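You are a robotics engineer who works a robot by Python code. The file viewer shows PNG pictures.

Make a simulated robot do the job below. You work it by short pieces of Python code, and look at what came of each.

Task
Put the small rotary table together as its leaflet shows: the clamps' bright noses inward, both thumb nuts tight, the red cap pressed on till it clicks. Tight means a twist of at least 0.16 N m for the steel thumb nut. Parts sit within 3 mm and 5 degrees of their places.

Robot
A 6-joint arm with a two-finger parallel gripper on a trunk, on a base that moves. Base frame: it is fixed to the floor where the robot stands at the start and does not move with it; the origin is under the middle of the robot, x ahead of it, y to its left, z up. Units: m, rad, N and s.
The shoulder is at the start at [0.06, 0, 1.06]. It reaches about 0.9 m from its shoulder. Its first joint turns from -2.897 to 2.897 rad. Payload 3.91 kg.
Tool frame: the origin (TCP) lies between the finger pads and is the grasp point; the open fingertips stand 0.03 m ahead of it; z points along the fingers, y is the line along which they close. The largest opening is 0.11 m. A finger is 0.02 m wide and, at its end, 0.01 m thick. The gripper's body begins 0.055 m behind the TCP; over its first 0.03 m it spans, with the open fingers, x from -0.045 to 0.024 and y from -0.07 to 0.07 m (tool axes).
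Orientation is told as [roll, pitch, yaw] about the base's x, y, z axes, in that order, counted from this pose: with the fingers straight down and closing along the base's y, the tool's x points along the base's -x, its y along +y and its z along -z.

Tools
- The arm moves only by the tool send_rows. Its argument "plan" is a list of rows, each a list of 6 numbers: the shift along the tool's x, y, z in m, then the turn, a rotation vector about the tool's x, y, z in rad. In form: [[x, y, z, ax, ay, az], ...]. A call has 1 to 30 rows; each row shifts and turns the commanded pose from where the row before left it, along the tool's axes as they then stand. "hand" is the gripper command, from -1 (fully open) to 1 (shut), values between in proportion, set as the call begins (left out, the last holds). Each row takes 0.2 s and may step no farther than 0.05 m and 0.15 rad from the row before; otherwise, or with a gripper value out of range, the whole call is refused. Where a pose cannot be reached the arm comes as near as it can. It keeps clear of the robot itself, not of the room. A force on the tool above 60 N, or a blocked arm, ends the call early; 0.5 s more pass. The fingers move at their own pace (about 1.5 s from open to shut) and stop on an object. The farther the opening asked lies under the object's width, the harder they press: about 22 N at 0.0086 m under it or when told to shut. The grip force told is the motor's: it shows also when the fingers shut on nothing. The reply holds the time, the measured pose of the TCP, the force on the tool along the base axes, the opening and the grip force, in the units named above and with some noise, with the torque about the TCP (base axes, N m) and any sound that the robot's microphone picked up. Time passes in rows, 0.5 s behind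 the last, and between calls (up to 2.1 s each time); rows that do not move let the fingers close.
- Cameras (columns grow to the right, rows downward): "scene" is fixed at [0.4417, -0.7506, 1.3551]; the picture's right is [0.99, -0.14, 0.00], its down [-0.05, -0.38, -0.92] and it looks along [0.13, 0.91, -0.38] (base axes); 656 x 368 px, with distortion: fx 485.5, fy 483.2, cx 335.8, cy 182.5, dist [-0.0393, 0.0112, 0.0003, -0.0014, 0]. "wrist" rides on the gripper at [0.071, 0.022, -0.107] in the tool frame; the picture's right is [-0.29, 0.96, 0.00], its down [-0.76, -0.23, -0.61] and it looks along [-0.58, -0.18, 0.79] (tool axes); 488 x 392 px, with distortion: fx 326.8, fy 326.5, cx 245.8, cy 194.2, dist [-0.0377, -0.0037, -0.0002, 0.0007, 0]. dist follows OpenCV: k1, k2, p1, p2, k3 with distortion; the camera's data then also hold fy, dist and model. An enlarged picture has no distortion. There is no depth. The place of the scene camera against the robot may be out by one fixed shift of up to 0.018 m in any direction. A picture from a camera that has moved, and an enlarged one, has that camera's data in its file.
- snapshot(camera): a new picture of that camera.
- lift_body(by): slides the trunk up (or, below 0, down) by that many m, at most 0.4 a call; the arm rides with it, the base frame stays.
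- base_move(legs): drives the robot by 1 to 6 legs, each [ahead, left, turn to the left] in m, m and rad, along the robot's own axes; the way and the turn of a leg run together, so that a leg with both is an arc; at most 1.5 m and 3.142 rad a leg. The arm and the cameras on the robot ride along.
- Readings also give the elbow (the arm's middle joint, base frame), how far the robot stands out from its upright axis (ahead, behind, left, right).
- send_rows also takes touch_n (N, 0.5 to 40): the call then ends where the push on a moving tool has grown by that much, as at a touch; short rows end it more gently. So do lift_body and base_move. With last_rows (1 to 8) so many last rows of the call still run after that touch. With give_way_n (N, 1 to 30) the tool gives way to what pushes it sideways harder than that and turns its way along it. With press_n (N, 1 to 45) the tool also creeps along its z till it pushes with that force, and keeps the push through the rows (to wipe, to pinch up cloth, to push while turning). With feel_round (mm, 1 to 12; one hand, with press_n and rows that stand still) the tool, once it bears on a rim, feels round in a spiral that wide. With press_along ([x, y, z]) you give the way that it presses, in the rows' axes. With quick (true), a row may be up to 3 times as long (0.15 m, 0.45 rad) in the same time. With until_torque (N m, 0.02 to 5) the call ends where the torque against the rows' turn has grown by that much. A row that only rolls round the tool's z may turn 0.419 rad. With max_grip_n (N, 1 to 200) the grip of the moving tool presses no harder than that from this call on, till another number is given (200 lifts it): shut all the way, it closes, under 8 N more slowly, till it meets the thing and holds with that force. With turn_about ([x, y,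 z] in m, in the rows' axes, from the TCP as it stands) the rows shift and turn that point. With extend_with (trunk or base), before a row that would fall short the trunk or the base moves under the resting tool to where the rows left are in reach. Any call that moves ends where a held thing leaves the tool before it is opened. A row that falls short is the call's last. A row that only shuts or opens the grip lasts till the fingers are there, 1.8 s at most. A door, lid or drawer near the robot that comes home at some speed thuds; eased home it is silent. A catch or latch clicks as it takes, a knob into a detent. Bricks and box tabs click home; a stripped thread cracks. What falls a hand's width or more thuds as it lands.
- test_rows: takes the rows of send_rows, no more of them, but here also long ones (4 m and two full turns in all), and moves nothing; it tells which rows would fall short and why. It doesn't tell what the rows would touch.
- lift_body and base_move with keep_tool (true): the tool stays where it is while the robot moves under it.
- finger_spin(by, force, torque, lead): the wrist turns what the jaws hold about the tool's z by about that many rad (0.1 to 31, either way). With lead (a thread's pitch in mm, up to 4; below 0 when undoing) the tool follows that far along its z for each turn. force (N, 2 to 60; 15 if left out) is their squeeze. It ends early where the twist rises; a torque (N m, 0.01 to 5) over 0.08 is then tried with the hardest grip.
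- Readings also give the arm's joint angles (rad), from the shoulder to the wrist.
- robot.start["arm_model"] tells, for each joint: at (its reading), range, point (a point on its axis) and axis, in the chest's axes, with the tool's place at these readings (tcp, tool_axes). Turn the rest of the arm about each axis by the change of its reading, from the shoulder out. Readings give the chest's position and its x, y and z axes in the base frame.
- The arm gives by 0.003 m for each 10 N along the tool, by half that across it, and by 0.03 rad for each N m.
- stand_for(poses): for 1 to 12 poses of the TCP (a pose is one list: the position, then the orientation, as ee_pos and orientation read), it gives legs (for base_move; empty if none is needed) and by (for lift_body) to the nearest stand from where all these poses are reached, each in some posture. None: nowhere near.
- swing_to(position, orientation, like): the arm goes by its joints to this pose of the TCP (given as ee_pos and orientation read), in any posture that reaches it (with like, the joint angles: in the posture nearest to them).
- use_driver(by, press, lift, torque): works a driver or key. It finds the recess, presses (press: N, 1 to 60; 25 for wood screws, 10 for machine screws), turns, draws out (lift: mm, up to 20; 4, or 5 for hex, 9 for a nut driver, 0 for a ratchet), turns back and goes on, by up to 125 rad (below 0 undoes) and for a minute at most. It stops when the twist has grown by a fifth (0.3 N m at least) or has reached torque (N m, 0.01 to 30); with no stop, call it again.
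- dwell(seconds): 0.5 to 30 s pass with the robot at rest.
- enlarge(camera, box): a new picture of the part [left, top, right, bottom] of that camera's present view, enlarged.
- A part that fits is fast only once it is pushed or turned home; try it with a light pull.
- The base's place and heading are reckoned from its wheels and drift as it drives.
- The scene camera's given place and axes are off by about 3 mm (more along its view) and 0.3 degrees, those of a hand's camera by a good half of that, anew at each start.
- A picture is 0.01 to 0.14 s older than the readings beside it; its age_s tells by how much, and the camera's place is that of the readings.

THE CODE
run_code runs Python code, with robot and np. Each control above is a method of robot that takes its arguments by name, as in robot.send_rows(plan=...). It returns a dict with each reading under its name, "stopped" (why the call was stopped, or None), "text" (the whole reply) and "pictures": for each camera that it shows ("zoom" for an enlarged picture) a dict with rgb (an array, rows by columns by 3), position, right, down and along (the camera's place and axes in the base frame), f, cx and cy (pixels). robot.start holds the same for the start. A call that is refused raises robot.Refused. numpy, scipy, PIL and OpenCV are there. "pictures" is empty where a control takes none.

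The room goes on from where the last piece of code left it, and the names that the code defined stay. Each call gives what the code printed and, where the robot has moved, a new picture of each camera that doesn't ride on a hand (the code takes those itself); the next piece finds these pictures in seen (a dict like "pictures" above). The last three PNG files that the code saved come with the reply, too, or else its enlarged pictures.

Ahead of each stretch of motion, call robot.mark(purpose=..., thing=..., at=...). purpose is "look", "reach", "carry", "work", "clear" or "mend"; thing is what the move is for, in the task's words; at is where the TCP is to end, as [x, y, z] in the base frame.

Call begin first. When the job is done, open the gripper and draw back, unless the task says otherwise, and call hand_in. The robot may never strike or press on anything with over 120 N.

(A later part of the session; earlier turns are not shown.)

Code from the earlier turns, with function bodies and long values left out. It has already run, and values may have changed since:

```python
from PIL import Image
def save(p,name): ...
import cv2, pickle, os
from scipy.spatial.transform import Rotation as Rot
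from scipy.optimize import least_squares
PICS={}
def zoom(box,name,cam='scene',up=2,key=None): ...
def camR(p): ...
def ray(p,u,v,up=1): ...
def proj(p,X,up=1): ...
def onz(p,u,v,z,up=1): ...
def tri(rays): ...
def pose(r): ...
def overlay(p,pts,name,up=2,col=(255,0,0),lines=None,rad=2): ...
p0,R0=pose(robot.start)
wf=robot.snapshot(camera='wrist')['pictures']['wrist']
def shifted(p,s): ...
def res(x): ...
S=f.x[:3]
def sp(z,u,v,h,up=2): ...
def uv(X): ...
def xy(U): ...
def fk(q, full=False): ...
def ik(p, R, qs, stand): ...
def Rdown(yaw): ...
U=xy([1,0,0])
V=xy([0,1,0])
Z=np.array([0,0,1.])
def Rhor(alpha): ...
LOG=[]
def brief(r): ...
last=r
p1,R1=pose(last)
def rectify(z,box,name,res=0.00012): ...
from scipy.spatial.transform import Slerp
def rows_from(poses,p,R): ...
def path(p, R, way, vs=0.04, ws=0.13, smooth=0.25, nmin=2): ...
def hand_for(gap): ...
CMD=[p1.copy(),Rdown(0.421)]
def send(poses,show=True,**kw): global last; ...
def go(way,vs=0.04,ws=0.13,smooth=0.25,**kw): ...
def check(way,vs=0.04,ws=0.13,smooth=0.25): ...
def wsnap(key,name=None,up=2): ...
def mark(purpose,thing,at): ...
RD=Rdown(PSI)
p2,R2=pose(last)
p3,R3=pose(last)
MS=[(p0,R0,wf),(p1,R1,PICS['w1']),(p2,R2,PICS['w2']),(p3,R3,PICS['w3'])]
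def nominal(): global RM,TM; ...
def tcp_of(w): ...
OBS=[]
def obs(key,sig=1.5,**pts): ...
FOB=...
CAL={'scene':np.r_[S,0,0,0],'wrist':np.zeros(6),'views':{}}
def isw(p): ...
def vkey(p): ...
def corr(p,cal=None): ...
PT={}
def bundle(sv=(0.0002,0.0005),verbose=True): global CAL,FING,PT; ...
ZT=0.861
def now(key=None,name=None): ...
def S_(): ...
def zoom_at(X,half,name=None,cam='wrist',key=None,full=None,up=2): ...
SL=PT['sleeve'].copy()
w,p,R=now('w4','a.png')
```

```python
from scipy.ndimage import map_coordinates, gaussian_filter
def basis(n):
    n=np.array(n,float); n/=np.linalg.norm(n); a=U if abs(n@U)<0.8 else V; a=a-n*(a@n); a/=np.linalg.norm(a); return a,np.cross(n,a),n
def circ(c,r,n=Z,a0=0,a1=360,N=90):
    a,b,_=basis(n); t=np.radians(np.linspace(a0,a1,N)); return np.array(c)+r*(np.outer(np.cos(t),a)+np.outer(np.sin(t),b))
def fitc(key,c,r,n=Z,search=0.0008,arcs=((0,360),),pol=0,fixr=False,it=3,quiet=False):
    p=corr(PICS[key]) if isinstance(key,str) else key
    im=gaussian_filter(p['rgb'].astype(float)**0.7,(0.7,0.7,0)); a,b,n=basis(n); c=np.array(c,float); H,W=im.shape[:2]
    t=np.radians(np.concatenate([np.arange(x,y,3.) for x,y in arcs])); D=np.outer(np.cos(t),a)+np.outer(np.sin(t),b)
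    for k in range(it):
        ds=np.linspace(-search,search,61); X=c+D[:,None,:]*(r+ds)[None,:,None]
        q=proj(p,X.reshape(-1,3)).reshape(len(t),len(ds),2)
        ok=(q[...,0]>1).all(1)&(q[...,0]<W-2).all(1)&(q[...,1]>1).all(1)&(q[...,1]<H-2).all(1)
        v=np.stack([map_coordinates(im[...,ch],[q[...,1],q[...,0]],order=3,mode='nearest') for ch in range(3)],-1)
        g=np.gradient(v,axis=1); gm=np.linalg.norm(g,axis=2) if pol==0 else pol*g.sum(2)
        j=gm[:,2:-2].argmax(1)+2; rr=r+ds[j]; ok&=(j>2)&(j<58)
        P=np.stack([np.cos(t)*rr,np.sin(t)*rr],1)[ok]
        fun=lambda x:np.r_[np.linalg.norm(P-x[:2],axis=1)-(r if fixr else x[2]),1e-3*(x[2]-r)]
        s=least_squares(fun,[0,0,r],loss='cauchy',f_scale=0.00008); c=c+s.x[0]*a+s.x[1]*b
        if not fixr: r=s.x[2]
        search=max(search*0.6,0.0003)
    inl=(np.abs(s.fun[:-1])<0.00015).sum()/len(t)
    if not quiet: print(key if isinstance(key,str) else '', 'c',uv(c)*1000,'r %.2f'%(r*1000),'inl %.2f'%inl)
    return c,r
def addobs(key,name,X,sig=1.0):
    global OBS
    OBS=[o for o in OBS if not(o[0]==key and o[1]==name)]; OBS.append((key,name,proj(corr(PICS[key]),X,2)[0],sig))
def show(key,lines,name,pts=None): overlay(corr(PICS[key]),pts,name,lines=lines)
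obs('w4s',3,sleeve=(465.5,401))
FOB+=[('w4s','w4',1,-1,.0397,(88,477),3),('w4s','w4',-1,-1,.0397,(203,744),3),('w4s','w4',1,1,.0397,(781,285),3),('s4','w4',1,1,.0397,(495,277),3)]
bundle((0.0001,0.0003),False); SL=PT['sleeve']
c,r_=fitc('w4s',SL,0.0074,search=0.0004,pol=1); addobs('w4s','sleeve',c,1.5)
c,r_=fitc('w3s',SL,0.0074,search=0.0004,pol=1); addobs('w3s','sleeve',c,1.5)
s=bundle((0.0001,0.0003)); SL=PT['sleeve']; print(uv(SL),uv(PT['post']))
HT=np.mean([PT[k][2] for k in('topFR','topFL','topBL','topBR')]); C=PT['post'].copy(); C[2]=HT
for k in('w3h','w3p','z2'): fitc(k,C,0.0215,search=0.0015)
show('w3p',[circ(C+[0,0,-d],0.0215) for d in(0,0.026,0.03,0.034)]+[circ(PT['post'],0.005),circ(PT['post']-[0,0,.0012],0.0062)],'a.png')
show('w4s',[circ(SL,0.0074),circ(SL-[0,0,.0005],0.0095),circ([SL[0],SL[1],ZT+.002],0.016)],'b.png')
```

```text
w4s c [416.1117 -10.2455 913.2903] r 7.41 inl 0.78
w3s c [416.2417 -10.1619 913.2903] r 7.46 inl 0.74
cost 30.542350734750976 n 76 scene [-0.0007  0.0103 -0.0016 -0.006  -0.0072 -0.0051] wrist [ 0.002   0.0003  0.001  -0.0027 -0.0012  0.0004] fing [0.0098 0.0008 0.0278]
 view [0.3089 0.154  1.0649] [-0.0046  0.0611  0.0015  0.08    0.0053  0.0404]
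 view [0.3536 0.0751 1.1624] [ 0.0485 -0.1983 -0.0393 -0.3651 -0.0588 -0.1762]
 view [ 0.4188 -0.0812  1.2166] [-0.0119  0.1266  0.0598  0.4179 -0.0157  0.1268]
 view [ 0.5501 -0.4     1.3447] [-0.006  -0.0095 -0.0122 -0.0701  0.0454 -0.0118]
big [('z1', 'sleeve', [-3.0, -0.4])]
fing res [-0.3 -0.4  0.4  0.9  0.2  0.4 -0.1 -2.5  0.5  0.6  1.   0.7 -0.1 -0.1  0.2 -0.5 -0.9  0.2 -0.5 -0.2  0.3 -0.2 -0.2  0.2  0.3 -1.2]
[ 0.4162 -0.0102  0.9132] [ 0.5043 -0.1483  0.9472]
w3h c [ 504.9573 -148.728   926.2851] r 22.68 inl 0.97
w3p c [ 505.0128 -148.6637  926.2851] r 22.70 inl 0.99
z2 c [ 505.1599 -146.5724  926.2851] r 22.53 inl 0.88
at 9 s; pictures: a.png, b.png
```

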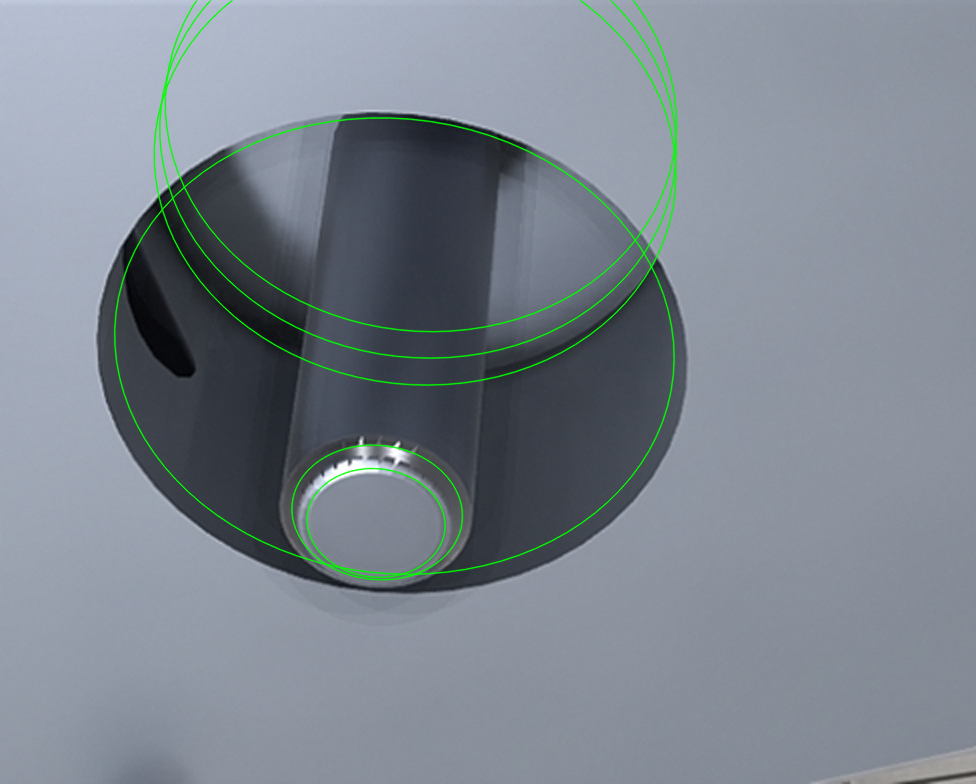

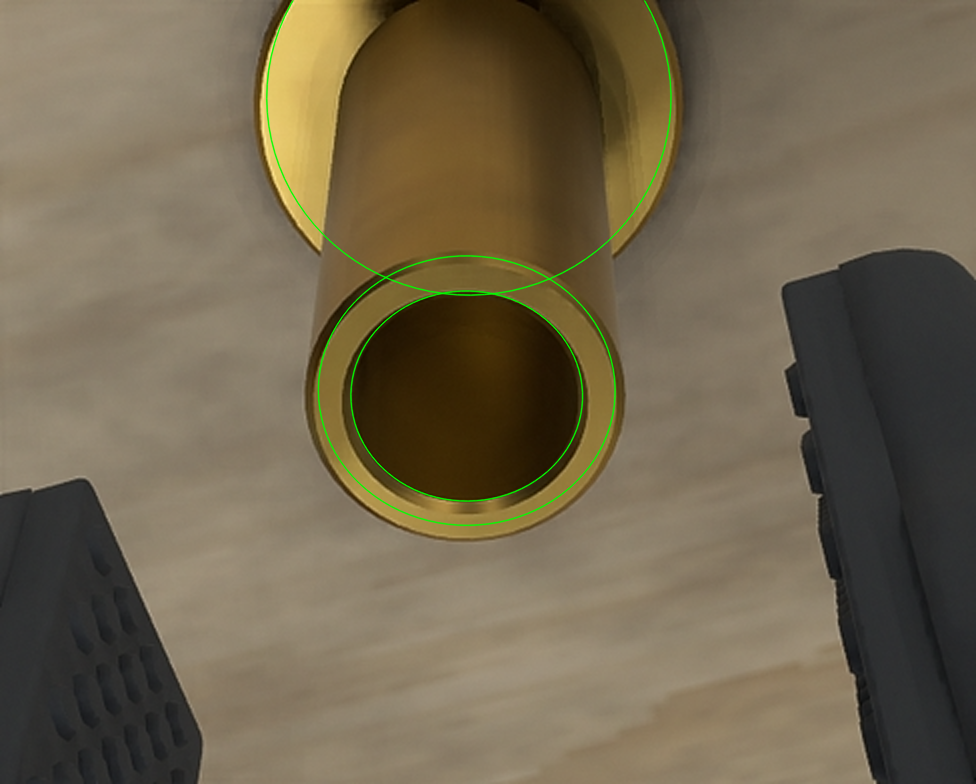

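```python
C[2]=0.9272
for k in('w3h','w3p','z2'):
    c,_=fitc(k,C,0.0226,search=0.001); addobs(k,'pocket',c,1.0)
c,_=fitc('w3p',PT['post'],0.005,search=0.0005); addobs('w3p','post',c,1.5)
OBS=[o for o in OBS if not(o[0]=='z1' and o[1]=='sleeve')]; obs('z1',2,sleeve=(429,388))
bundle((0.0001,0.0003),False); print(uv(PT['pocket']),uv(PT['post']),uv(PT['sleeve']))
SL=PT['sleeve']+[0,0,0.0006]; TIP=FING[2]
def aim(P,Q,p,R):
    # commanded pose that puts the camera-derived tool pose on (P,Q), given the present offset
    return (P-(p-CMD[0]), CMD[1]@R.T@Q)
tgt=aim(SL+[0,0,TIP-0.017],RD,p,R)
r=go([tgt],vs=0.015)
r=send([tuple(CMD)]*4,hand=1.0)
w,p,R=now('w5','a.png'); zoom_at(SL,0.03,'b.png',key='w5s',full=w);
```

```text
w3h c [ 504.3561 -148.4543  927.2   ] r 22.59 inl 0.97
w3p c [ 504.4129 -148.3884  927.2   ] r 22.61 inl 1.00
z2 c [ 504.2787 -148.0942  927.2   ] r 22.48 inl 0.88
w3p c [ 503.8676 -148.3581  947.2075] r 5.32 inl 0.72
[ 0.5043 -0.1484  0.9275] [ 0.5041 -0.1484  0.9472] [ 0.4162 -0.0102  0.9129]
t: 9.9; ee_pos: [0.3829, 0.1648, 0.9244]; orientation: [-0.002, 0.001, 0.429]; wrist_force: [-0.3, -0.7, 0.6]; torque: [0.01, -0.02, -0.03]; finger_gap: 0.0397; grasp_force: 0.0; joint angles: [-0.946, 0.649, 0.0, 1.613, -0.002, 0.88, 0.939];  | chest 1.0599 | uv [ 0.4168 -0.0088  0.9244] | stopped None | 
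t: 11.3; ee_pos: [0.383, 0.1639, 0.9241]; orientation: [-0.002, 0.001, 0.429]; wrist_force: [-0.3, -0.1, 0.0]; mean force: [0.05, -0.07, 0.01]; torque: [-0.01, 0.02, 0.04]; finger_gap: 0.0198; grasp_force: 22.0; joint angles: [-0.946, 0.649, 0.0, 1.611, -0.002, 0.881, 0.939];  | chest 1.0599 | uv [ 0.4165 -0.0097  0.9241] | stopped None | 
tcp uv [ 0.4166 -0.0083  0.9262] cmd err mm [-0.1845  1.2049  0.6177] rot err mrad [-1.5342 -3.0368  1.1883]
at 11 s; pictures: scene, a.png, b.png
```

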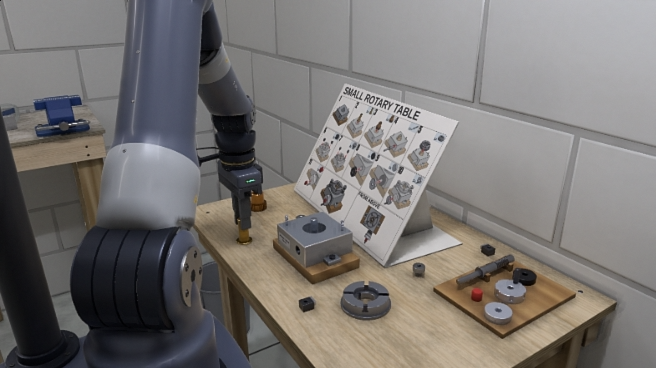

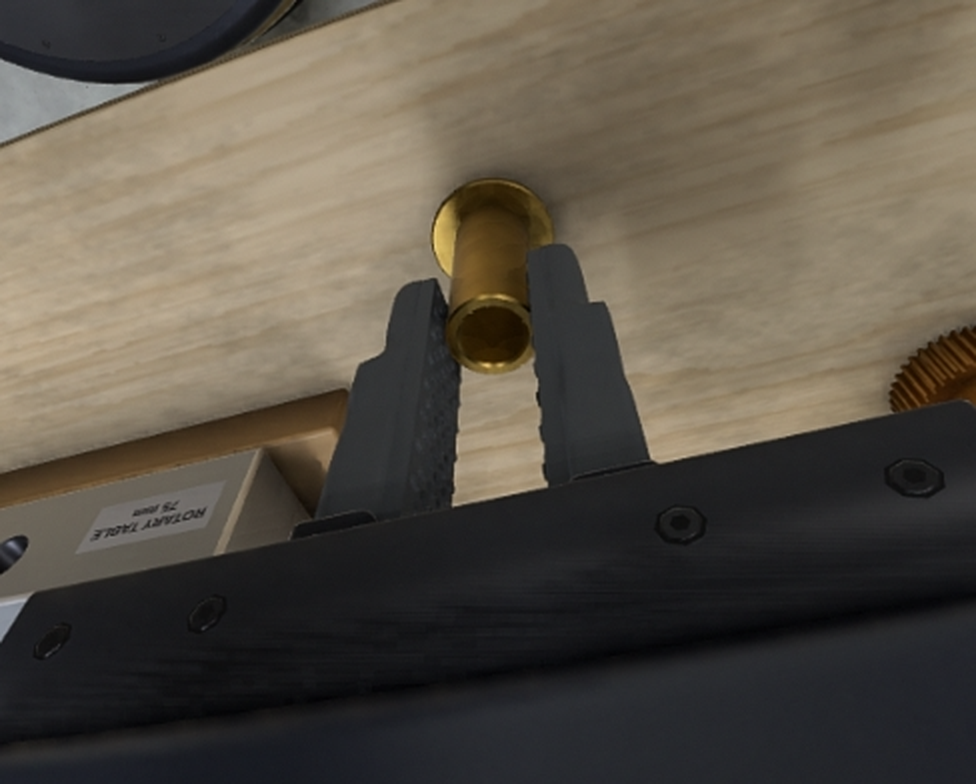

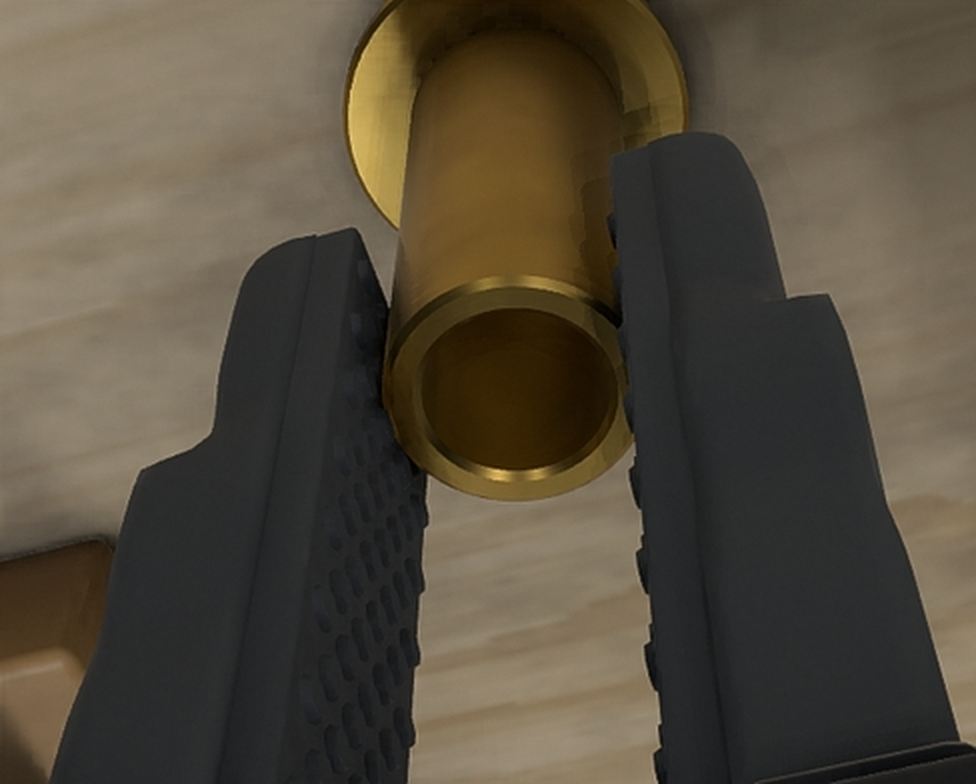

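```python
def ortho(p,u0,u1,v0,v1,z,res=0.0005):
    gu,gv=np.meshgrid(np.arange(u0,u1,res),np.arange(v0,v1,res),indexing='ij')
    X=gu.reshape(-1,1)*U+gv.reshape(-1,1)*V+z*Z; q=proj(p,X).astype(np.float32)
    return cv2.remap(p['rgb'],q[:,0].reshape(gu.shape),q[:,1].reshape(gu.shape),cv2.INTER_CUBIC)
def hp(im):
    g=np.log(im.astype(np.float32).mean(2)+10); return gaussian_filter(g,0.8)-gaussian_filter(g,6)
def shift_of(a,b,m=10):
    r=cv2.matchTemplate(b,a[m:-m,m:-m],cv2.TM_CCOEFF_NORMED); j,i=np.unravel_index(r.argmax(),r.shape)
    if min(i,j)==0 or max(i,j)==2*m: return np.array([np.nan,np.nan]),0
    dy=(r[j-1,i]-r[j+1,i])/(2*(r[j-1,i]-2*r[j,i]+r[j+1,i])); dx=(r[j,i-1]-r[j,i+1])/(2*(r[j,i-1]-2*r[j,i]+r[j,i+1]))
    return np.array([j+dy-m,i+dx-m]),r.max()
for box in((0.37,0.42,-0.09,-0.035),(0.375,0.43,0.02,0.075),(0.38,0.44,-0.16,-0.10),(0.43,0.48,0.03,0.08)):
    a=hp(ortho(corr(PICS['w4']),*box,ZT)); b=hp(ortho(corr(PICS['w5']),*box,ZT)); c_=hp(ortho(corr(PICS['w3']),*box,ZT))
    print(box,'w5-w4',[np.round(x,2) for x in shift_of(a,b)],'w3-w4',[np.round(x,2) for x in shift_of(a,c_)],'(half mm)')
fitc('w5s',PT['sleeve'],0.0074,search=0.002,pol=1)
for p_,R_,w_ in MS: print(R_.T@(w_['position']-p_)*1000, Rot.from_matrix(RM.T@camR(w_)@R_).as_rotvec()*1000, w_['age_s'])
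```

```text
(0.37, 0.42, -0.09, -0.035) w5-w4 [array([0.81, 2.15]), np.float32(0.97)] w3-w4 [array([nan, nan]), np.int64(0)] (half mm)
(0.375, 0.43, 0.02, 0.075) w5-w4 [array([-4.92,  8.93]), np.float32(0.93)] w3-w4 [array([nan, nan]), np.int64(0)] (half mm)
(0.38, 0.44, -0.16, -0.1) w5-w4 [array([nan, nan]), np.int64(0)] w3-w4 [array([-0.66,  0.23]), np.float32(0.95)] (half mm)
(0.43, 0.48, 0.03, 0.08) w5-w4 [array([1.65, 3.52]), np.float32(0.35)] w3-w4 [array([-0.62,  0.92]), np.float32(0.36)] (half mm)
w5s c [417.0005  -8.2796 912.9396] r 7.51 inl 0.65
[  70.8209   20.8292 -107.7   ] [ 1.26   -0.7796  0.3463] 0.045
[  71.4531   23.0694 -107.2056] [-0.9339  1.8473  0.7792] 0.048
[  72.4149   20.2713 -107.048 ] [-0.8277  1.5222 -0.7405] 0.029
[  70.5571   22.492  -108.6908] [ 0.5016 -2.59   -0.385 ] 0.042
[  71.167    20.1799 -108.0118] [ 0.4824 -0.0096 -0.7019] 0.04
[  71.3943   23.0401 -109.675 ] [ 0.861   2.1333 -0.9002] 0.035
at 11 s; pictures: none, as the robot has not moved
```

```python
TM=np.array([0.071,0.022,-0.107]); RM=Rot.from_matrix(np.array([camR(w)@R for p,R,w in MS])).mean().as_matrix()
FUSED={}; VIEWS=[]
def raw_tcp(w):
    R=camR(w).T@RM; return np.array(w['position'])-R@TM,R
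cm={'w1':(p1,Rdown(0.421)),'w2':(xy([0.42,-0.27,1.11]),RD),'w3':(xy([0.425,-0.10,1.055]),RD),'w4':(xy([0.41696,-0.00897,0.9586]),RD),'w5':tuple(CMD)}
for k,c in cm.items():
    a=raw_tcp(PICS[k]); b=PICS[k]['tcp']
    print(k,(uv(a[0])-uv(c[0]))*1000,(uv(b[0])-uv(c[0]))*1000,Rot.from_matrix(a[1]@c[1].T).as_rotvec()*1000,Rot.from_matrix(b[1]@c[1].T).as_rotvec()*1000)
BIAS=np.mean([(raw_tcp(PICS[k])[0]+PICS[k]['tcp'][0])/2-c[0] for k,c in cm.items()],0); print(uv(BIAS)*1000)
def fuse(w,c,wc=1.0):
    a=raw_tcp(w); b=w['tcp']
    FUSED[vkey(w)]=((a[0]+b[0]+wc*(c[0]+BIAS))/(2+wc),Rot.from_matrix(np.array([a[1],b[1]])).mean().as_matrix())
for k,c in cm.items(): fuse(PICS[k],c)
def tcp_of(w,cal=None):
    p,R=FUSED.get(vkey(w)) or raw_tcp(w); v=(cal or CAL)['views'].get(vkey(w))
    if v is not None: p=p+v[:3]; R=Rot.from_rotvec(v[3:]).as_matrix()@R
    return p,R
def corr(p,cal=None):
    cal=cal or CAL; q=dict(p)
    if isw(p):
        pt,Rt=tcp_of(p,cal); x=cal['wrist']; pos=pt+Rt@(TM+x[:3]); Rc=Rot.from_rotvec(x[3:]).as_matrix()@RM@Rt.T
    else:
        x=cal['scene']; pos=np.array(p['position'])+x[:3]; Rc=Rot.from_rotvec(x[3:]).as_matrix()@camR(p)
    q['position']=pos; q['right'],q['down'],q['along']=Rc; return q
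def bundle(sv=(0.0004,0.0012),verbose=True):
    global CAL,PT,FING
    names=sorted({o[1] for o in OBS if len({vkey(PICS[p[0]]) for p in OBS if p[1]==o[1]})>1})
    ob=[o for o in OBS if o[1] in names]
    views=sorted({vkey(PICS[o[0]]) for o in ob if isw(PICS[o[0]])})
    X0=[tri([ray(corr(PICS[o[0]]),*o[2],up=2) for o in ob if o[1]==n])[0] for n in names]
    nv=len(views); keys=sorted({o[0] for o in ob}); grp={k:[i for i,o in enumerate(ob) if o[0]==k] for k in keys}
    idx=np.array([names.index(o[1]) for o in ob]); Q=np.array([o[2] for o in ob]); SG=np.array([o[3] for o in ob])[:,None]
    def unpack(x):
        cal={'scene':x[:6],'wrist':x[6:12],'views':{v:x[15+6*i:21+6*i] for i,v in enumerate(views)}}
        return cal,x[12:15],x[15+6*nv:].reshape(-1,3)
    def f(x):
        cal,fg,X=unpack(x); E=np.zeros_like(Q)
        for k,ii in grp.items(): E[ii]=proj(corr(PICS[k],cal),X[idx[ii]],2)
        out=list(((E-Q)/SG).ravel())
        for k,kw,sx,sy,g,q,s in FOB:
            p,R=tcp_of(PICS[kw],cal); out+=list((proj(corr(PICS[k],cal),p+R@np.array([sx*fg[0],sy*(g/2+fg[1]),fg[2]]),2)[0]-q)/s)
        out+=list(cal['scene'][:3]/0.012)+list(cal['scene'][3:]/0.008)+list(cal['wrist'][:3]/0.002)+list(cal['wrist'][3:]/0.004)
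        out+=list((fg-[.01,0,.03])/[.001,.0007,.003])
        for v in cal['views'].values(): out+=list(v[:3]/sv[0])+list(v[3:]/sv[1])
        return np.array(out)
    x0=np.r_[CAL['scene'],CAL['wrist'],FING,np.ravel([CAL['views'].get(v,np.zeros(6)) for v in views]),np.ravel(X0)]
    s=least_squares(f,x0,x_scale=1e-3,loss='soft_l1',f_scale=2,max_nfev=15)
    CAL,FING,X=unpack(s.x); PT=dict(zip(names,X))
    print('cost %.1f'%s.cost,'n',len(s.fun)-len(x0),'scene',CAL['scene'],'wrist',CAL['wrist'],'fing',FING)
    rr=s.fun[:2*len(ob)].reshape(-1,2)
    print('big',[(o[0],o[1],np.round(e*o[3],1).tolist()) for o,e in zip(ob,rr) if np.abs(e).max()>2])
    if verbose:
        for v,x in CAL['views'].items(): print(' view',np.array(v),x*1000)
    return s
def now(key=None,name=None,wc=1.0):
    w=wsnap(key or 'tmp',name); fuse(w,CMD,wc); p,R=tcp_of(w); w['cmd']=(CMD[0].copy(),CMD[1].copy()); MS.append((*pose(last),w))
    print('tcp uv',uv(p),'vs cmd mm',(uv(p)-uv(CMD[0]))*1000,'rot mrad',Rot.from_matrix(R@CMD[1].T).as_rotvec()*1000)
    return w,p,R
CAL['views']={}
FOB+=[('w5s','w5',1,-1,.0198,(355,226),3),('w5s','w5',1,1,.0198,(610,156),3)]
bundle()
for n in('post','pocket','sleeve','stud1','stud2','hole'): print(n,uv(PT[n]))
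c,_=fitc('w5s',PT['sleeve'],0.0074,search=0.001,pol=1); p,R=tcp_of(PICS['w5']); print('in tool',R.T@(c-p))
```

```text
w1 [-0.2633  1.0213  0.3385] [0. 0. 0.] [ 0.058  -0.5152  1.0452] [ 0.504   1.3214 -0.0005]
w2 [-1.677  -0.1422 -0.3426] [-0.3681  1.7265 -0.5   ] [-1.7997 -0.9999 -5.0779] [-1.3235  0.4983 -4.6052]
w3 [-1.381  -0.6061  0.2741] [-1.5052 -1.1257 -1.2   ] [-4.6083  1.132   1.2708] [-3.6387 -1.6613  1.3943]
w4 [-0.9208 -1.1128 -0.6163] [-0.7069  0.7088 -1.6   ] [-1.3193 -1.3025  0.9583] [-1.404  -1.7403  1.3933]
w5 [-0.5285  0.8659  1.2586] [-0.3119 -0.2026 -1.527 ] [-1.8847 -2.8076  1.4553] [-3.2021 -1.4526  2.0888]
[-0.7663  0.1133 -0.3915]
cost 23.3 n 85 scene [-0.0006  0.009  -0.0019 -0.0069 -0.0068 -0.0056] wrist [ 0.0024 -0.0002  0.0007 -0.0025 -0.0023  0.0003] fing [0.0098 0.0008 0.0282]
big [('z5', 'cap', [0.7, -3.0])]
 view [0.3089 0.154  1.0649] [ 0.093  -0.0499 -0.0887 -0.0331 -0.1025  0.045 ]
 view [0.3536 0.0751 1.1624] [ 0.0598  0.0015 -0.0071 -0.0192  0.2251  0.0698]
 view [ 0.4188 -0.0812  1.2166] [-0.2793 -0.0087  0.0405  0.1001  0.105  -0.2388]
 view [ 0.5501 -0.4     1.3447] [ 0.1134  0.0478  0.057   0.297  -0.0745  0.1589]
post [ 0.504  -0.1482  0.9472]
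pocket [ 0.5042 -0.1481  0.9274]
sleeve [ 0.4163 -0.0099  0.9124]
stud1 [ 0.4661 -0.11    0.9479]
stud2 [ 0.5421 -0.1861  0.948 ]
hole [ 0.4523 -0.177   0.9092]
w5s c [416.1308  -9.2408 912.391 ] r 7.43 inl 0.74
in tool [0.0001 0.     0.013 ]
at 11 s; pictures: none, as the robot has not moved
```

```python
PO=PT['post'].copy(); PO[:2]=(PT['post'][:2]+PT['pocket'][:2])/2
zc=lambda P,z:np.array([P[0],P[1],z])
mark('carry','brass sleeve',zc(PO,0.962))
tg=zc(PO,0.953+0.0644)-BIAS
way=[(CMD[0]+[0,0,0.06],RD),(xy([0.44,-0.045,1.04]),RD),(tg+[0,0,0.025],RD),(tg,RD)]
ps=path(*CMD,way,vs=0.03); print(np.array([uv(q[0]) for q in ps]))
r=send(ps)
w,p,R=now('w6','a.png'); zoom_at(PO+[0,0,0.015],0.04,'b.png',key='w6z',full=w); zoom_at(PO+[0,0,0.015],0.045,'c.png',cam='scene',key='s6');
```

```text
[[ 0.4168 -0.0095  0.9351]
 [ 0.417  -0.0098  0.9613]
 [ 0.4205 -0.0152  0.9883]
 [ 0.4283 -0.0271  1.0126]
 [ 0.4393 -0.0441  1.0311]
 [ 0.4527 -0.0652  1.04  ]
 [ 0.4681 -0.0897  1.0412]
 [ 0.4836 -0.1144  1.0419]
 [ 0.497  -0.1358  1.0386]
 [ 0.5049 -0.1483  1.0273]
 [ 0.5049 -0.1483  1.0178]]
t: 13.9; ee_pos: [0.5189, 0.0748, 1.0187]; orientation: [-0.003, 0.001, 0.429]; wrist_force: [-0.5, 0.6, -1.1]; torque: [-0.01, 0.03, 0.01]; finger_gap: 0.0198; grasp_force: 22.6; joint angles: [-0.56, 0.421, 0.0, 1.627, -0.002, 1.094, 0.552];  | chest 1.0599 | uv [ 0.5032 -0.1471  1.0187] | stopped None | 
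tcp uv [ 0.5037 -0.148   1.0182] vs cmd mm [-1.1846  0.2922  0.3832] rot mrad [-2.7385 -1.1552  1.2013]
at 14 s; pictures: scene, a.png, b.png, c.png
```

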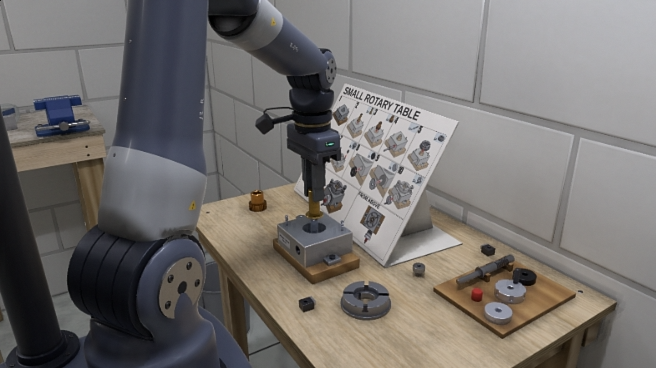

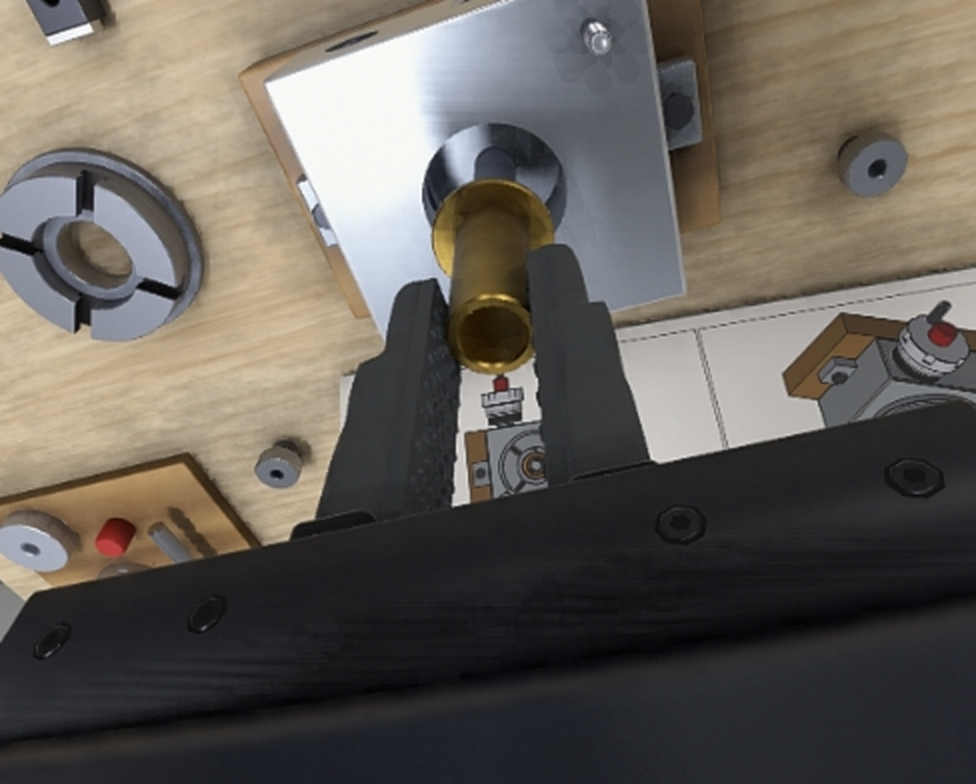

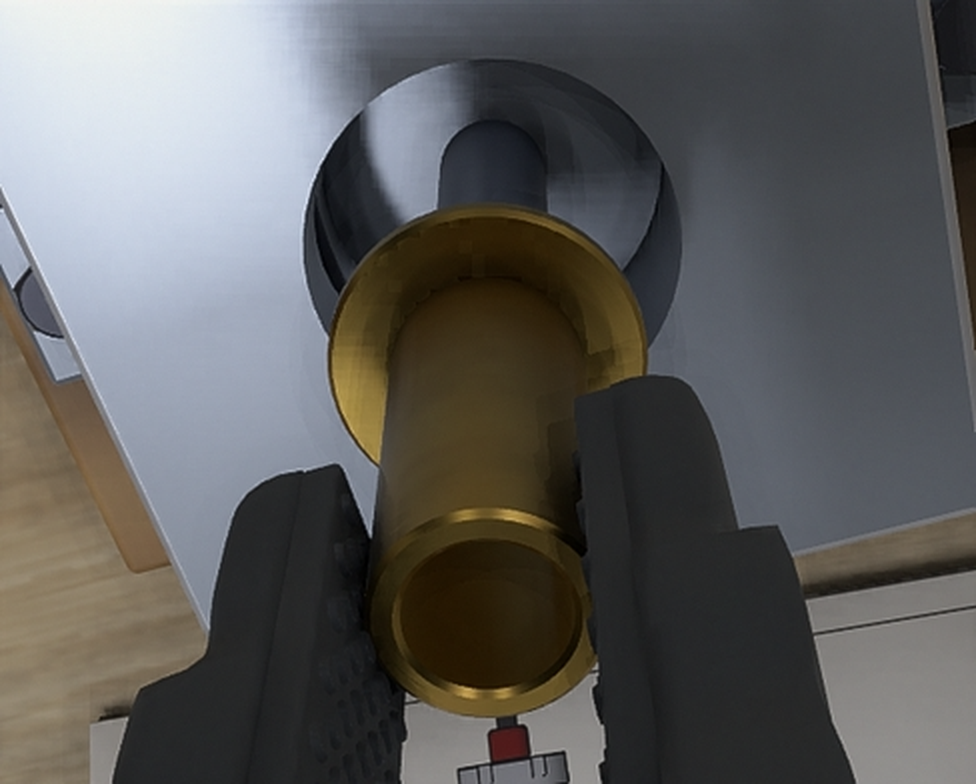

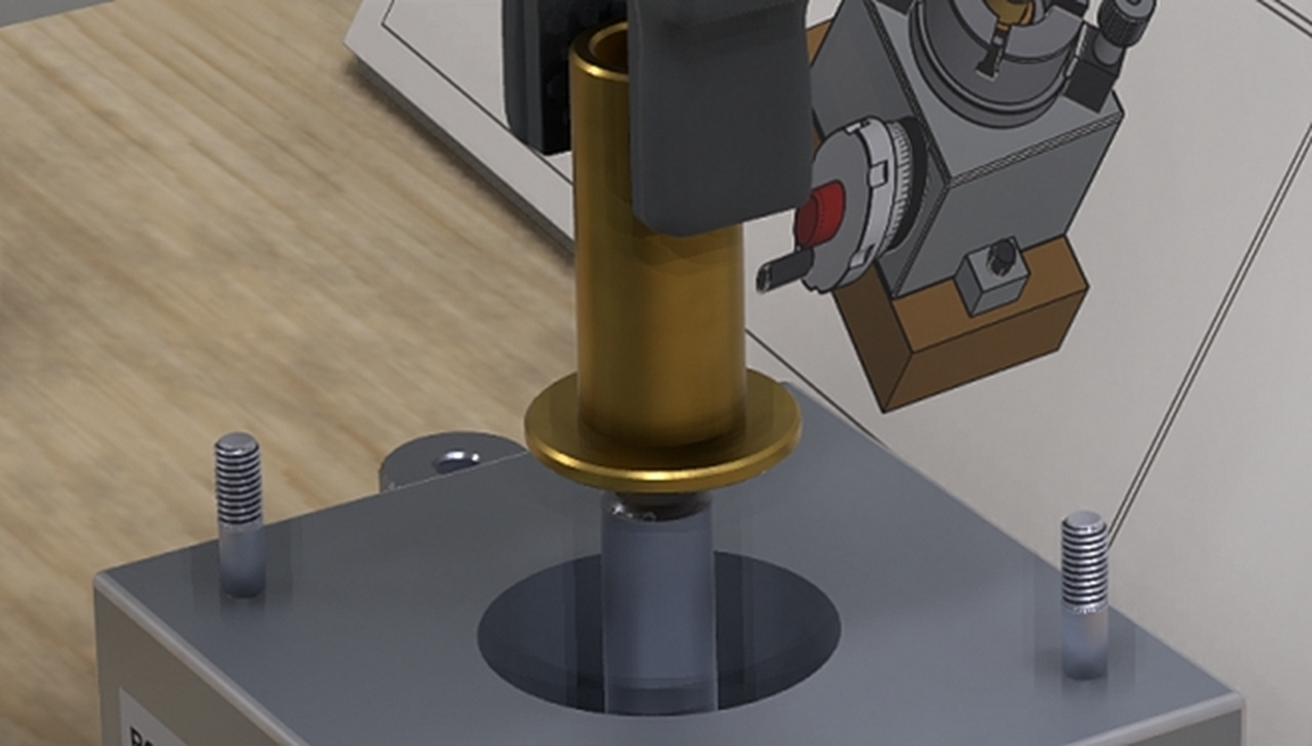

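```python
for k,X,h in (('w6s1',PT['stud1'],0.02),('w6n1',PT['nut1'],0.03),('w6n2',xy([0.525,0.005,0.88]),0.03),('w6t',xy([0.5,-0.325,0.875]),0.05),('w6tray',PT['cap'],0.07)): zoom_at(X,h,None,key=k,full=w)
c,_=fitc('w6z',PT['pocket'],0.0226,search=0.001,arcs=((100,290),)); addobs('w6z','pocket',c,1.5)
c,_=fitc('s6',PT['pocket'],0.0226,search=0.001); addobs('s6','pocket',c,1.0)
obs('s6',stud1=(237,440),stud2=(1084,519))
def grid(keys,name,pts=None):
    ims=[]
    for k in keys:
        im=PICS[k]['rgb'].copy()
        if pts is not None:
            for u,v in proj(corr(PICS[k]),np.array(pts)): 
                if abs(u)<2000 and abs(v)<2000: cv2.circle(im,(int(u*16),int(v*16)),24,(255,0,0),-1,cv2.LINE_AA,4)
        ims.append(cv2.copyMakeBorder(im,0,392-im.shape[0],0,0,cv2.BORDER_CONSTANT))
    Image.fromarray(np.hstack(ims)).save(name)
grid(['w6s1','w6n1','w6n2'],'a.png',[PT['stud1'],PT['nut1']])
fl=p+R@np.array([0,0,0.0644-0.001])
cw,_=fitc('w6z',fl,0.017,search=0.0012,arcs=((110,300),))
cs,_=fitc('s6',fl,0.017,search=0.0012,arcs=((-70,10),(110,185)))
print(tri([ray(corr(PICS['w6z']),*proj(corr(PICS['w6z']),cw)[0]),ray(corr(PICS['s6']),*proj(corr(PICS['s6']),cs)[0])]),PO)
show('w6z',[circ(cw,0.017),circ(PT['pocket'],.0226),circ(zc(PO,0.8975),0.007)],'b.png')
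```

```text
w6z c [ 502.8137 -147.4403  927.3855] r 22.47 inl 0.61
s6 c [ 503.869  -148.5114  927.3855] r 22.54 inl 0.90
w6z c [ 503.9598 -148.2177  954.7749] r 17.31 inl 0.66
s6 c [ 504.2721 -148.8674  954.7749] r 17.21 inl 0.29
(array([0.5205, 0.0742, 0.9544]), [np.float64(0.0002237754917155225), np.float64(0.00022377549171553957)]) [0.5201 0.0742 0.9472]
at 14 s; pictures: a.png, b.png
```

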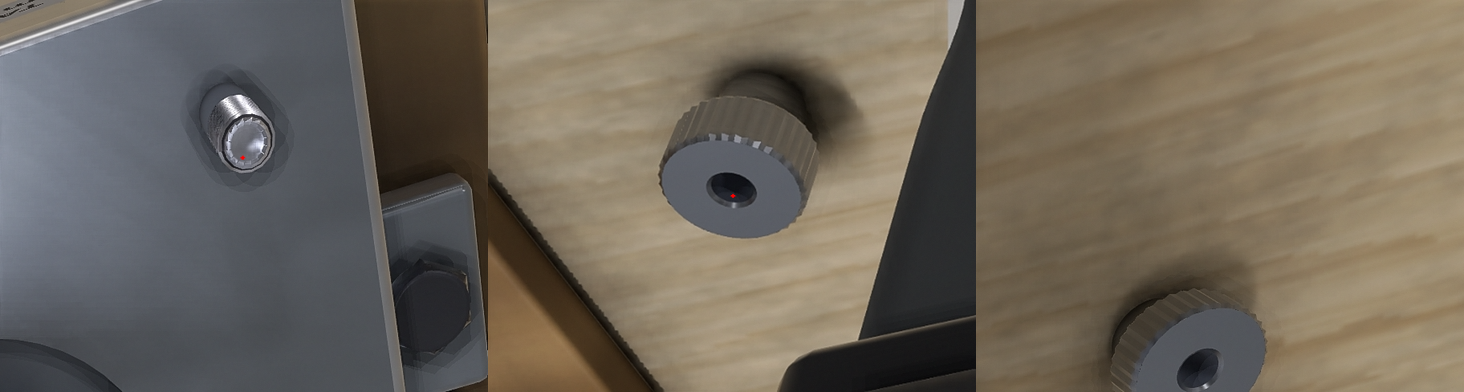

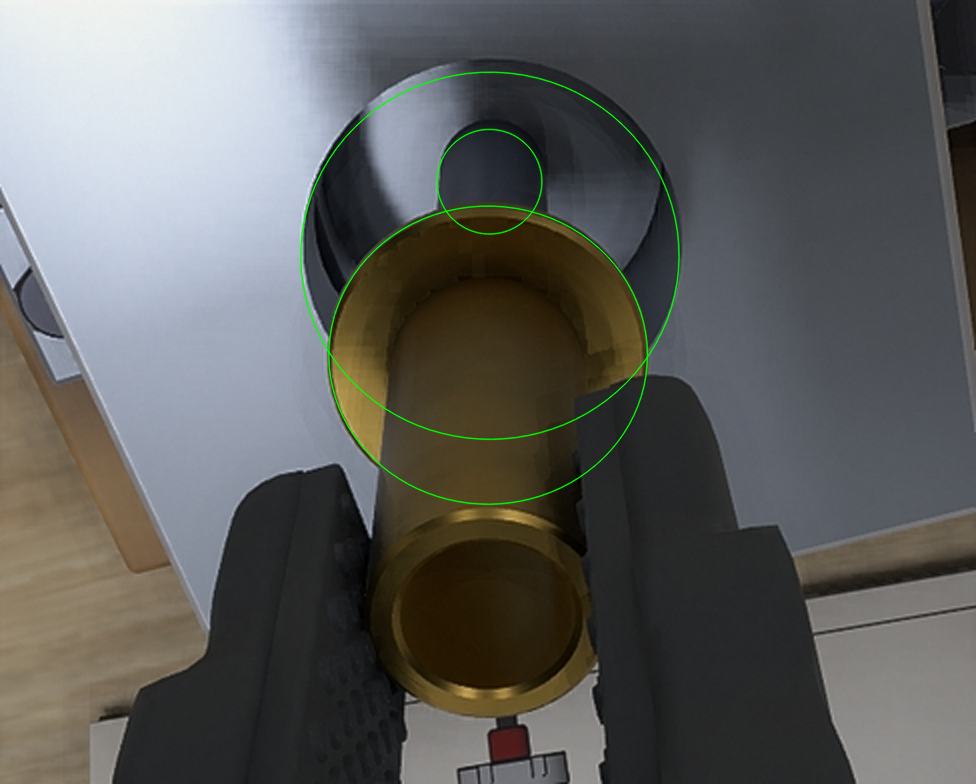

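```python
obs('w6s1',3,stud1=(2*247.5+.5,2*142.5+.5)); obs('w6n1',2,nut1=(2*(732-488)+.5,2*190.5+.5)); obs('w6n2',2,nut2=(2*(1200.5-976)+.5,2*369+.5)); obs('s6',2,nut2=(456,463))
bundle()
PO=PT['post'].copy(); PO[:2]=(PT['post'][:2]+PT['pocket'][:2])/2
p,R=tcp_of(w); fl=p+R@np.array([0,0,0.0644-0.001])
cw,_=fitc('w6z',fl,0.0172,search=0.0012,arcs=((110,300),))
print('post',uv(PT['post']),'pocket',uv(PT['pocket']),'tool axis at flange',uv(fl),'nut2',uv(PT['nut2']),'nut1',uv(PT['nut1']))
o,d=ray(corr(PICS['s6']),663.5,428,2); print('scene',uv(tri([(o,d),ray(corr(PICS['w6z']),*proj(corr(PICS['w6z']),cw)[0])])[0]))
print('vs cmd',(uv(p)-uv(CMD[0]))*1000)
```

```text
cost 28.1 n 98 scene [-0.0004  0.0092 -0.0018 -0.0067 -0.0063 -0.0062] wrist [ 0.0023 -0.0003  0.0007 -0.0035 -0.0029  0.0003] fing [0.0098 0.0008 0.0282]
big [('w3p', 'post', [0.7, 3.1])]
 view [0.3089 0.154  1.0649] [-0.1607 -0.0846 -0.0518 -0.0392 -0.0096  0.06  ]
 view [0.3536 0.0751 1.1624] [-0.1177  0.0196 -0.0744 -0.0762  0.5258 -0.0353]
 view [ 0.4188 -0.0812  1.2166] [-0.4571  0.0228  0.0955  0.1256 -0.0128 -0.0943]
 view [0.4461 0.0644 1.1253] [ 0.9961 -0.0515  0.0087  0.0475 -0.0031  0.2134]
 view [ 0.5501 -0.4     1.3447] [ 0.0476  0.0841  0.0244  0.3222 -0.2256  0.0602]
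w6z c [ 504.8463 -148.6674  954.7836] r 17.30 inl 0.67
post [ 0.5037 -0.148   0.9471] pocket [ 0.5039 -0.1479  0.9272] tool axis at flange [ 0.5046 -0.1486  0.9548] nut2 [ 0.5502 -0.0105  0.8811] nut1 [ 0.631  -0.3044  0.8812]
scene [ 0.5047 -0.1486  0.955 ]
vs cmd [-0.2996 -0.1678  0.3918]
at 14 s; pictures: none, as the robot has not moved
```

```python
d=PO-cw; d[2]=0; P0=CMD[0]+d
def line(P0,dirn,L,step,R=None):
    n=max(1,int(np.ceil(L/step))); return [(P0+np.array(dirn)*L*i/n,CMD[1] if R is None else R) for i in range(1,n+1)]
ps=[(P0-Z*0.003,CMD[1])]+line(P0-Z*0.003,-Z,0.056,0.005)
cmd_before=[CMD[0].copy(),CMD[1].copy()]
r=send(ps,touch_n=6); print(r['text'])
zoom_at(PO,0.045,'c.png',cam='scene',key='s7');
```

```text
t: 17.3; ee_pos: [0.5195, 0.0741, 0.962]; orientation: [-0.002, 0.001, 0.429]; wrist_force: [-0.3, -0.1, -0.2]; torque: [0.02, -0.03, 0.0]; finger_gap: 0.0198; grasp_force: 21.8; joint angles: [-0.562, 0.517, 0.0, 1.693, -0.002, 0.932, 0.555];  | chest 1.0599 | uv [ 0.5035 -0.148   0.962 ] | stopped stopped in row 13: the force on the tool changed by as much as was asked; the commanded pose now lies on the row's line, as far along as the tool got | stopped in row 13: the force on the tool changed by as much as was asked; the commanded pose now lies on the row's line, as far along as the tool got
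t: 17.3
ee_pos: [0.5195, 0.0741, 0.962]
orientation: [-0.002, 0.001, 0.429]
wrist_force: [-0.3, -0.1, -0.2]
torque: [0.02, -0.03, 0.0]
finger_gap: 0.0198
grasp_force: 21.8
joint angles: [-0.562, 0.517, 0.0, 1.693, -0.002, 0.932, 0.555]
elbow: [0.3803, -0.1369, 1.3927]
joints allow a turn about the tool's z of: [2.443, -3.491]
trunk travel left (down, up): [-0.5, 0.09]
robot x, y, heading: [0.2425, -0.2873, 0.421]
stands out: [0.461, 0.296, 0.296, 0.296]
chest position: [0.2393, -0.2871, 1.0599]
chest axes: [[0.9127, 0.4086, -0.0006], [-0.4086, 0.9127, -0.001], [0.0001, 0.0011, 1.0]]
stopped in row 13: the force on the tool changed by as much as was asked; the commanded pose now lies on the row's line, as far along as the tool got
at 17 s; pictures: scene, c.png
```

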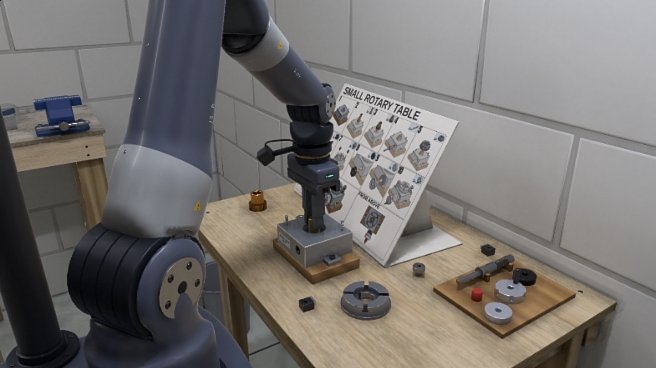

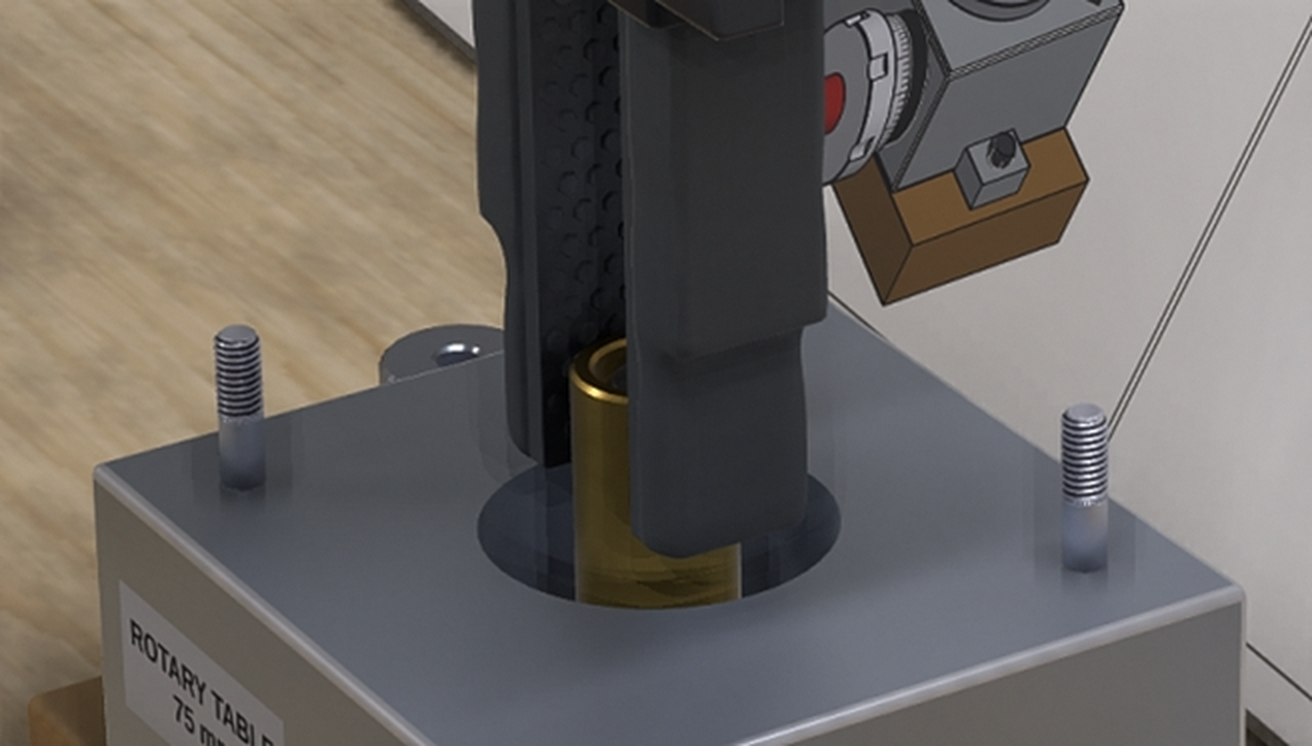

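```python
def send(poses,show=True,**kw):
    global last
    rows=rows_from(poses,*CMD); r=None; start=(CMD[0].copy(),CMD[1].copy()); off=0
    for i in range(0,len(rows),30):
        r=robot.send_rows(plan=rows[i:i+30],**kw); last=r; LOG.append(r); off=i
        if r['stopped']: break
    if r['stopped']:
        import re
        m=re.search(r'row (\d+)',r['stopped']); pm,Rm=pose(r)
        if m and "row's line" in r['stopped']:
            k=off+int(m.group(1))-1; a=poses[k-1] if k>0 else start; b=poses[k]; dd=b[0]-a[0]; L=np.linalg.norm(dd)
            t=((pm-BIAS-a[0])@dd)/L**2 if L>1e-6 else 1
            CMD[0]=a[0]+t*dd; CMD[1]=Slerp([0,1],Rot.from_matrix(np.array([a[1],b[1]])))(np.clip(t,0,1)).as_matrix()
        else: CMD[0],CMD[1]=pm-BIAS,Rm
    else: CMD[0],CMD[1]=poses[-1][0].copy(),poses[-1][1].copy()
    if show: report(r)
    return r
def report(r):
    skip=('elbow','trunk travel','robot x','stands out','chest','ee_pos','joints allow')
    print('; '.join(l for l in r['text'].split('\n') if not l.startswith(skip)),'| uv',uv(r['ee_pos']),'| chest z',r['chest position'][2])
CMD[0]=zc(P0,0.962-BIAS[2]); CMD[1]=cmd_before[1]
zc1=corr(PICS['z1'])
GB=onz(zc1,603,262,ZT,2); print(uv(GB))
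o,d=ray(zc1,593,86,2); t=((GB-o)[:2]@d[:2])/(d[:2]@d[:2]); GT=o+t*d; print(uv(GT))
print('key',uv(onz(zc1,633,61,GT[2]-0.002,2))-uv(GT))
show('w4g',[circ(GB,0.02),circ(GT,0.0145)],'a.png')
zoom_at(GT,0.02,'b.png',cam='scene',key='s7g');
```

```text
[0.5075 0.1248 0.861 ]
[0.508  0.1246 0.901 ]
key [ 0.0144  0.0119 -0.002 ]
at 17 s; pictures: a.png, b.png
```

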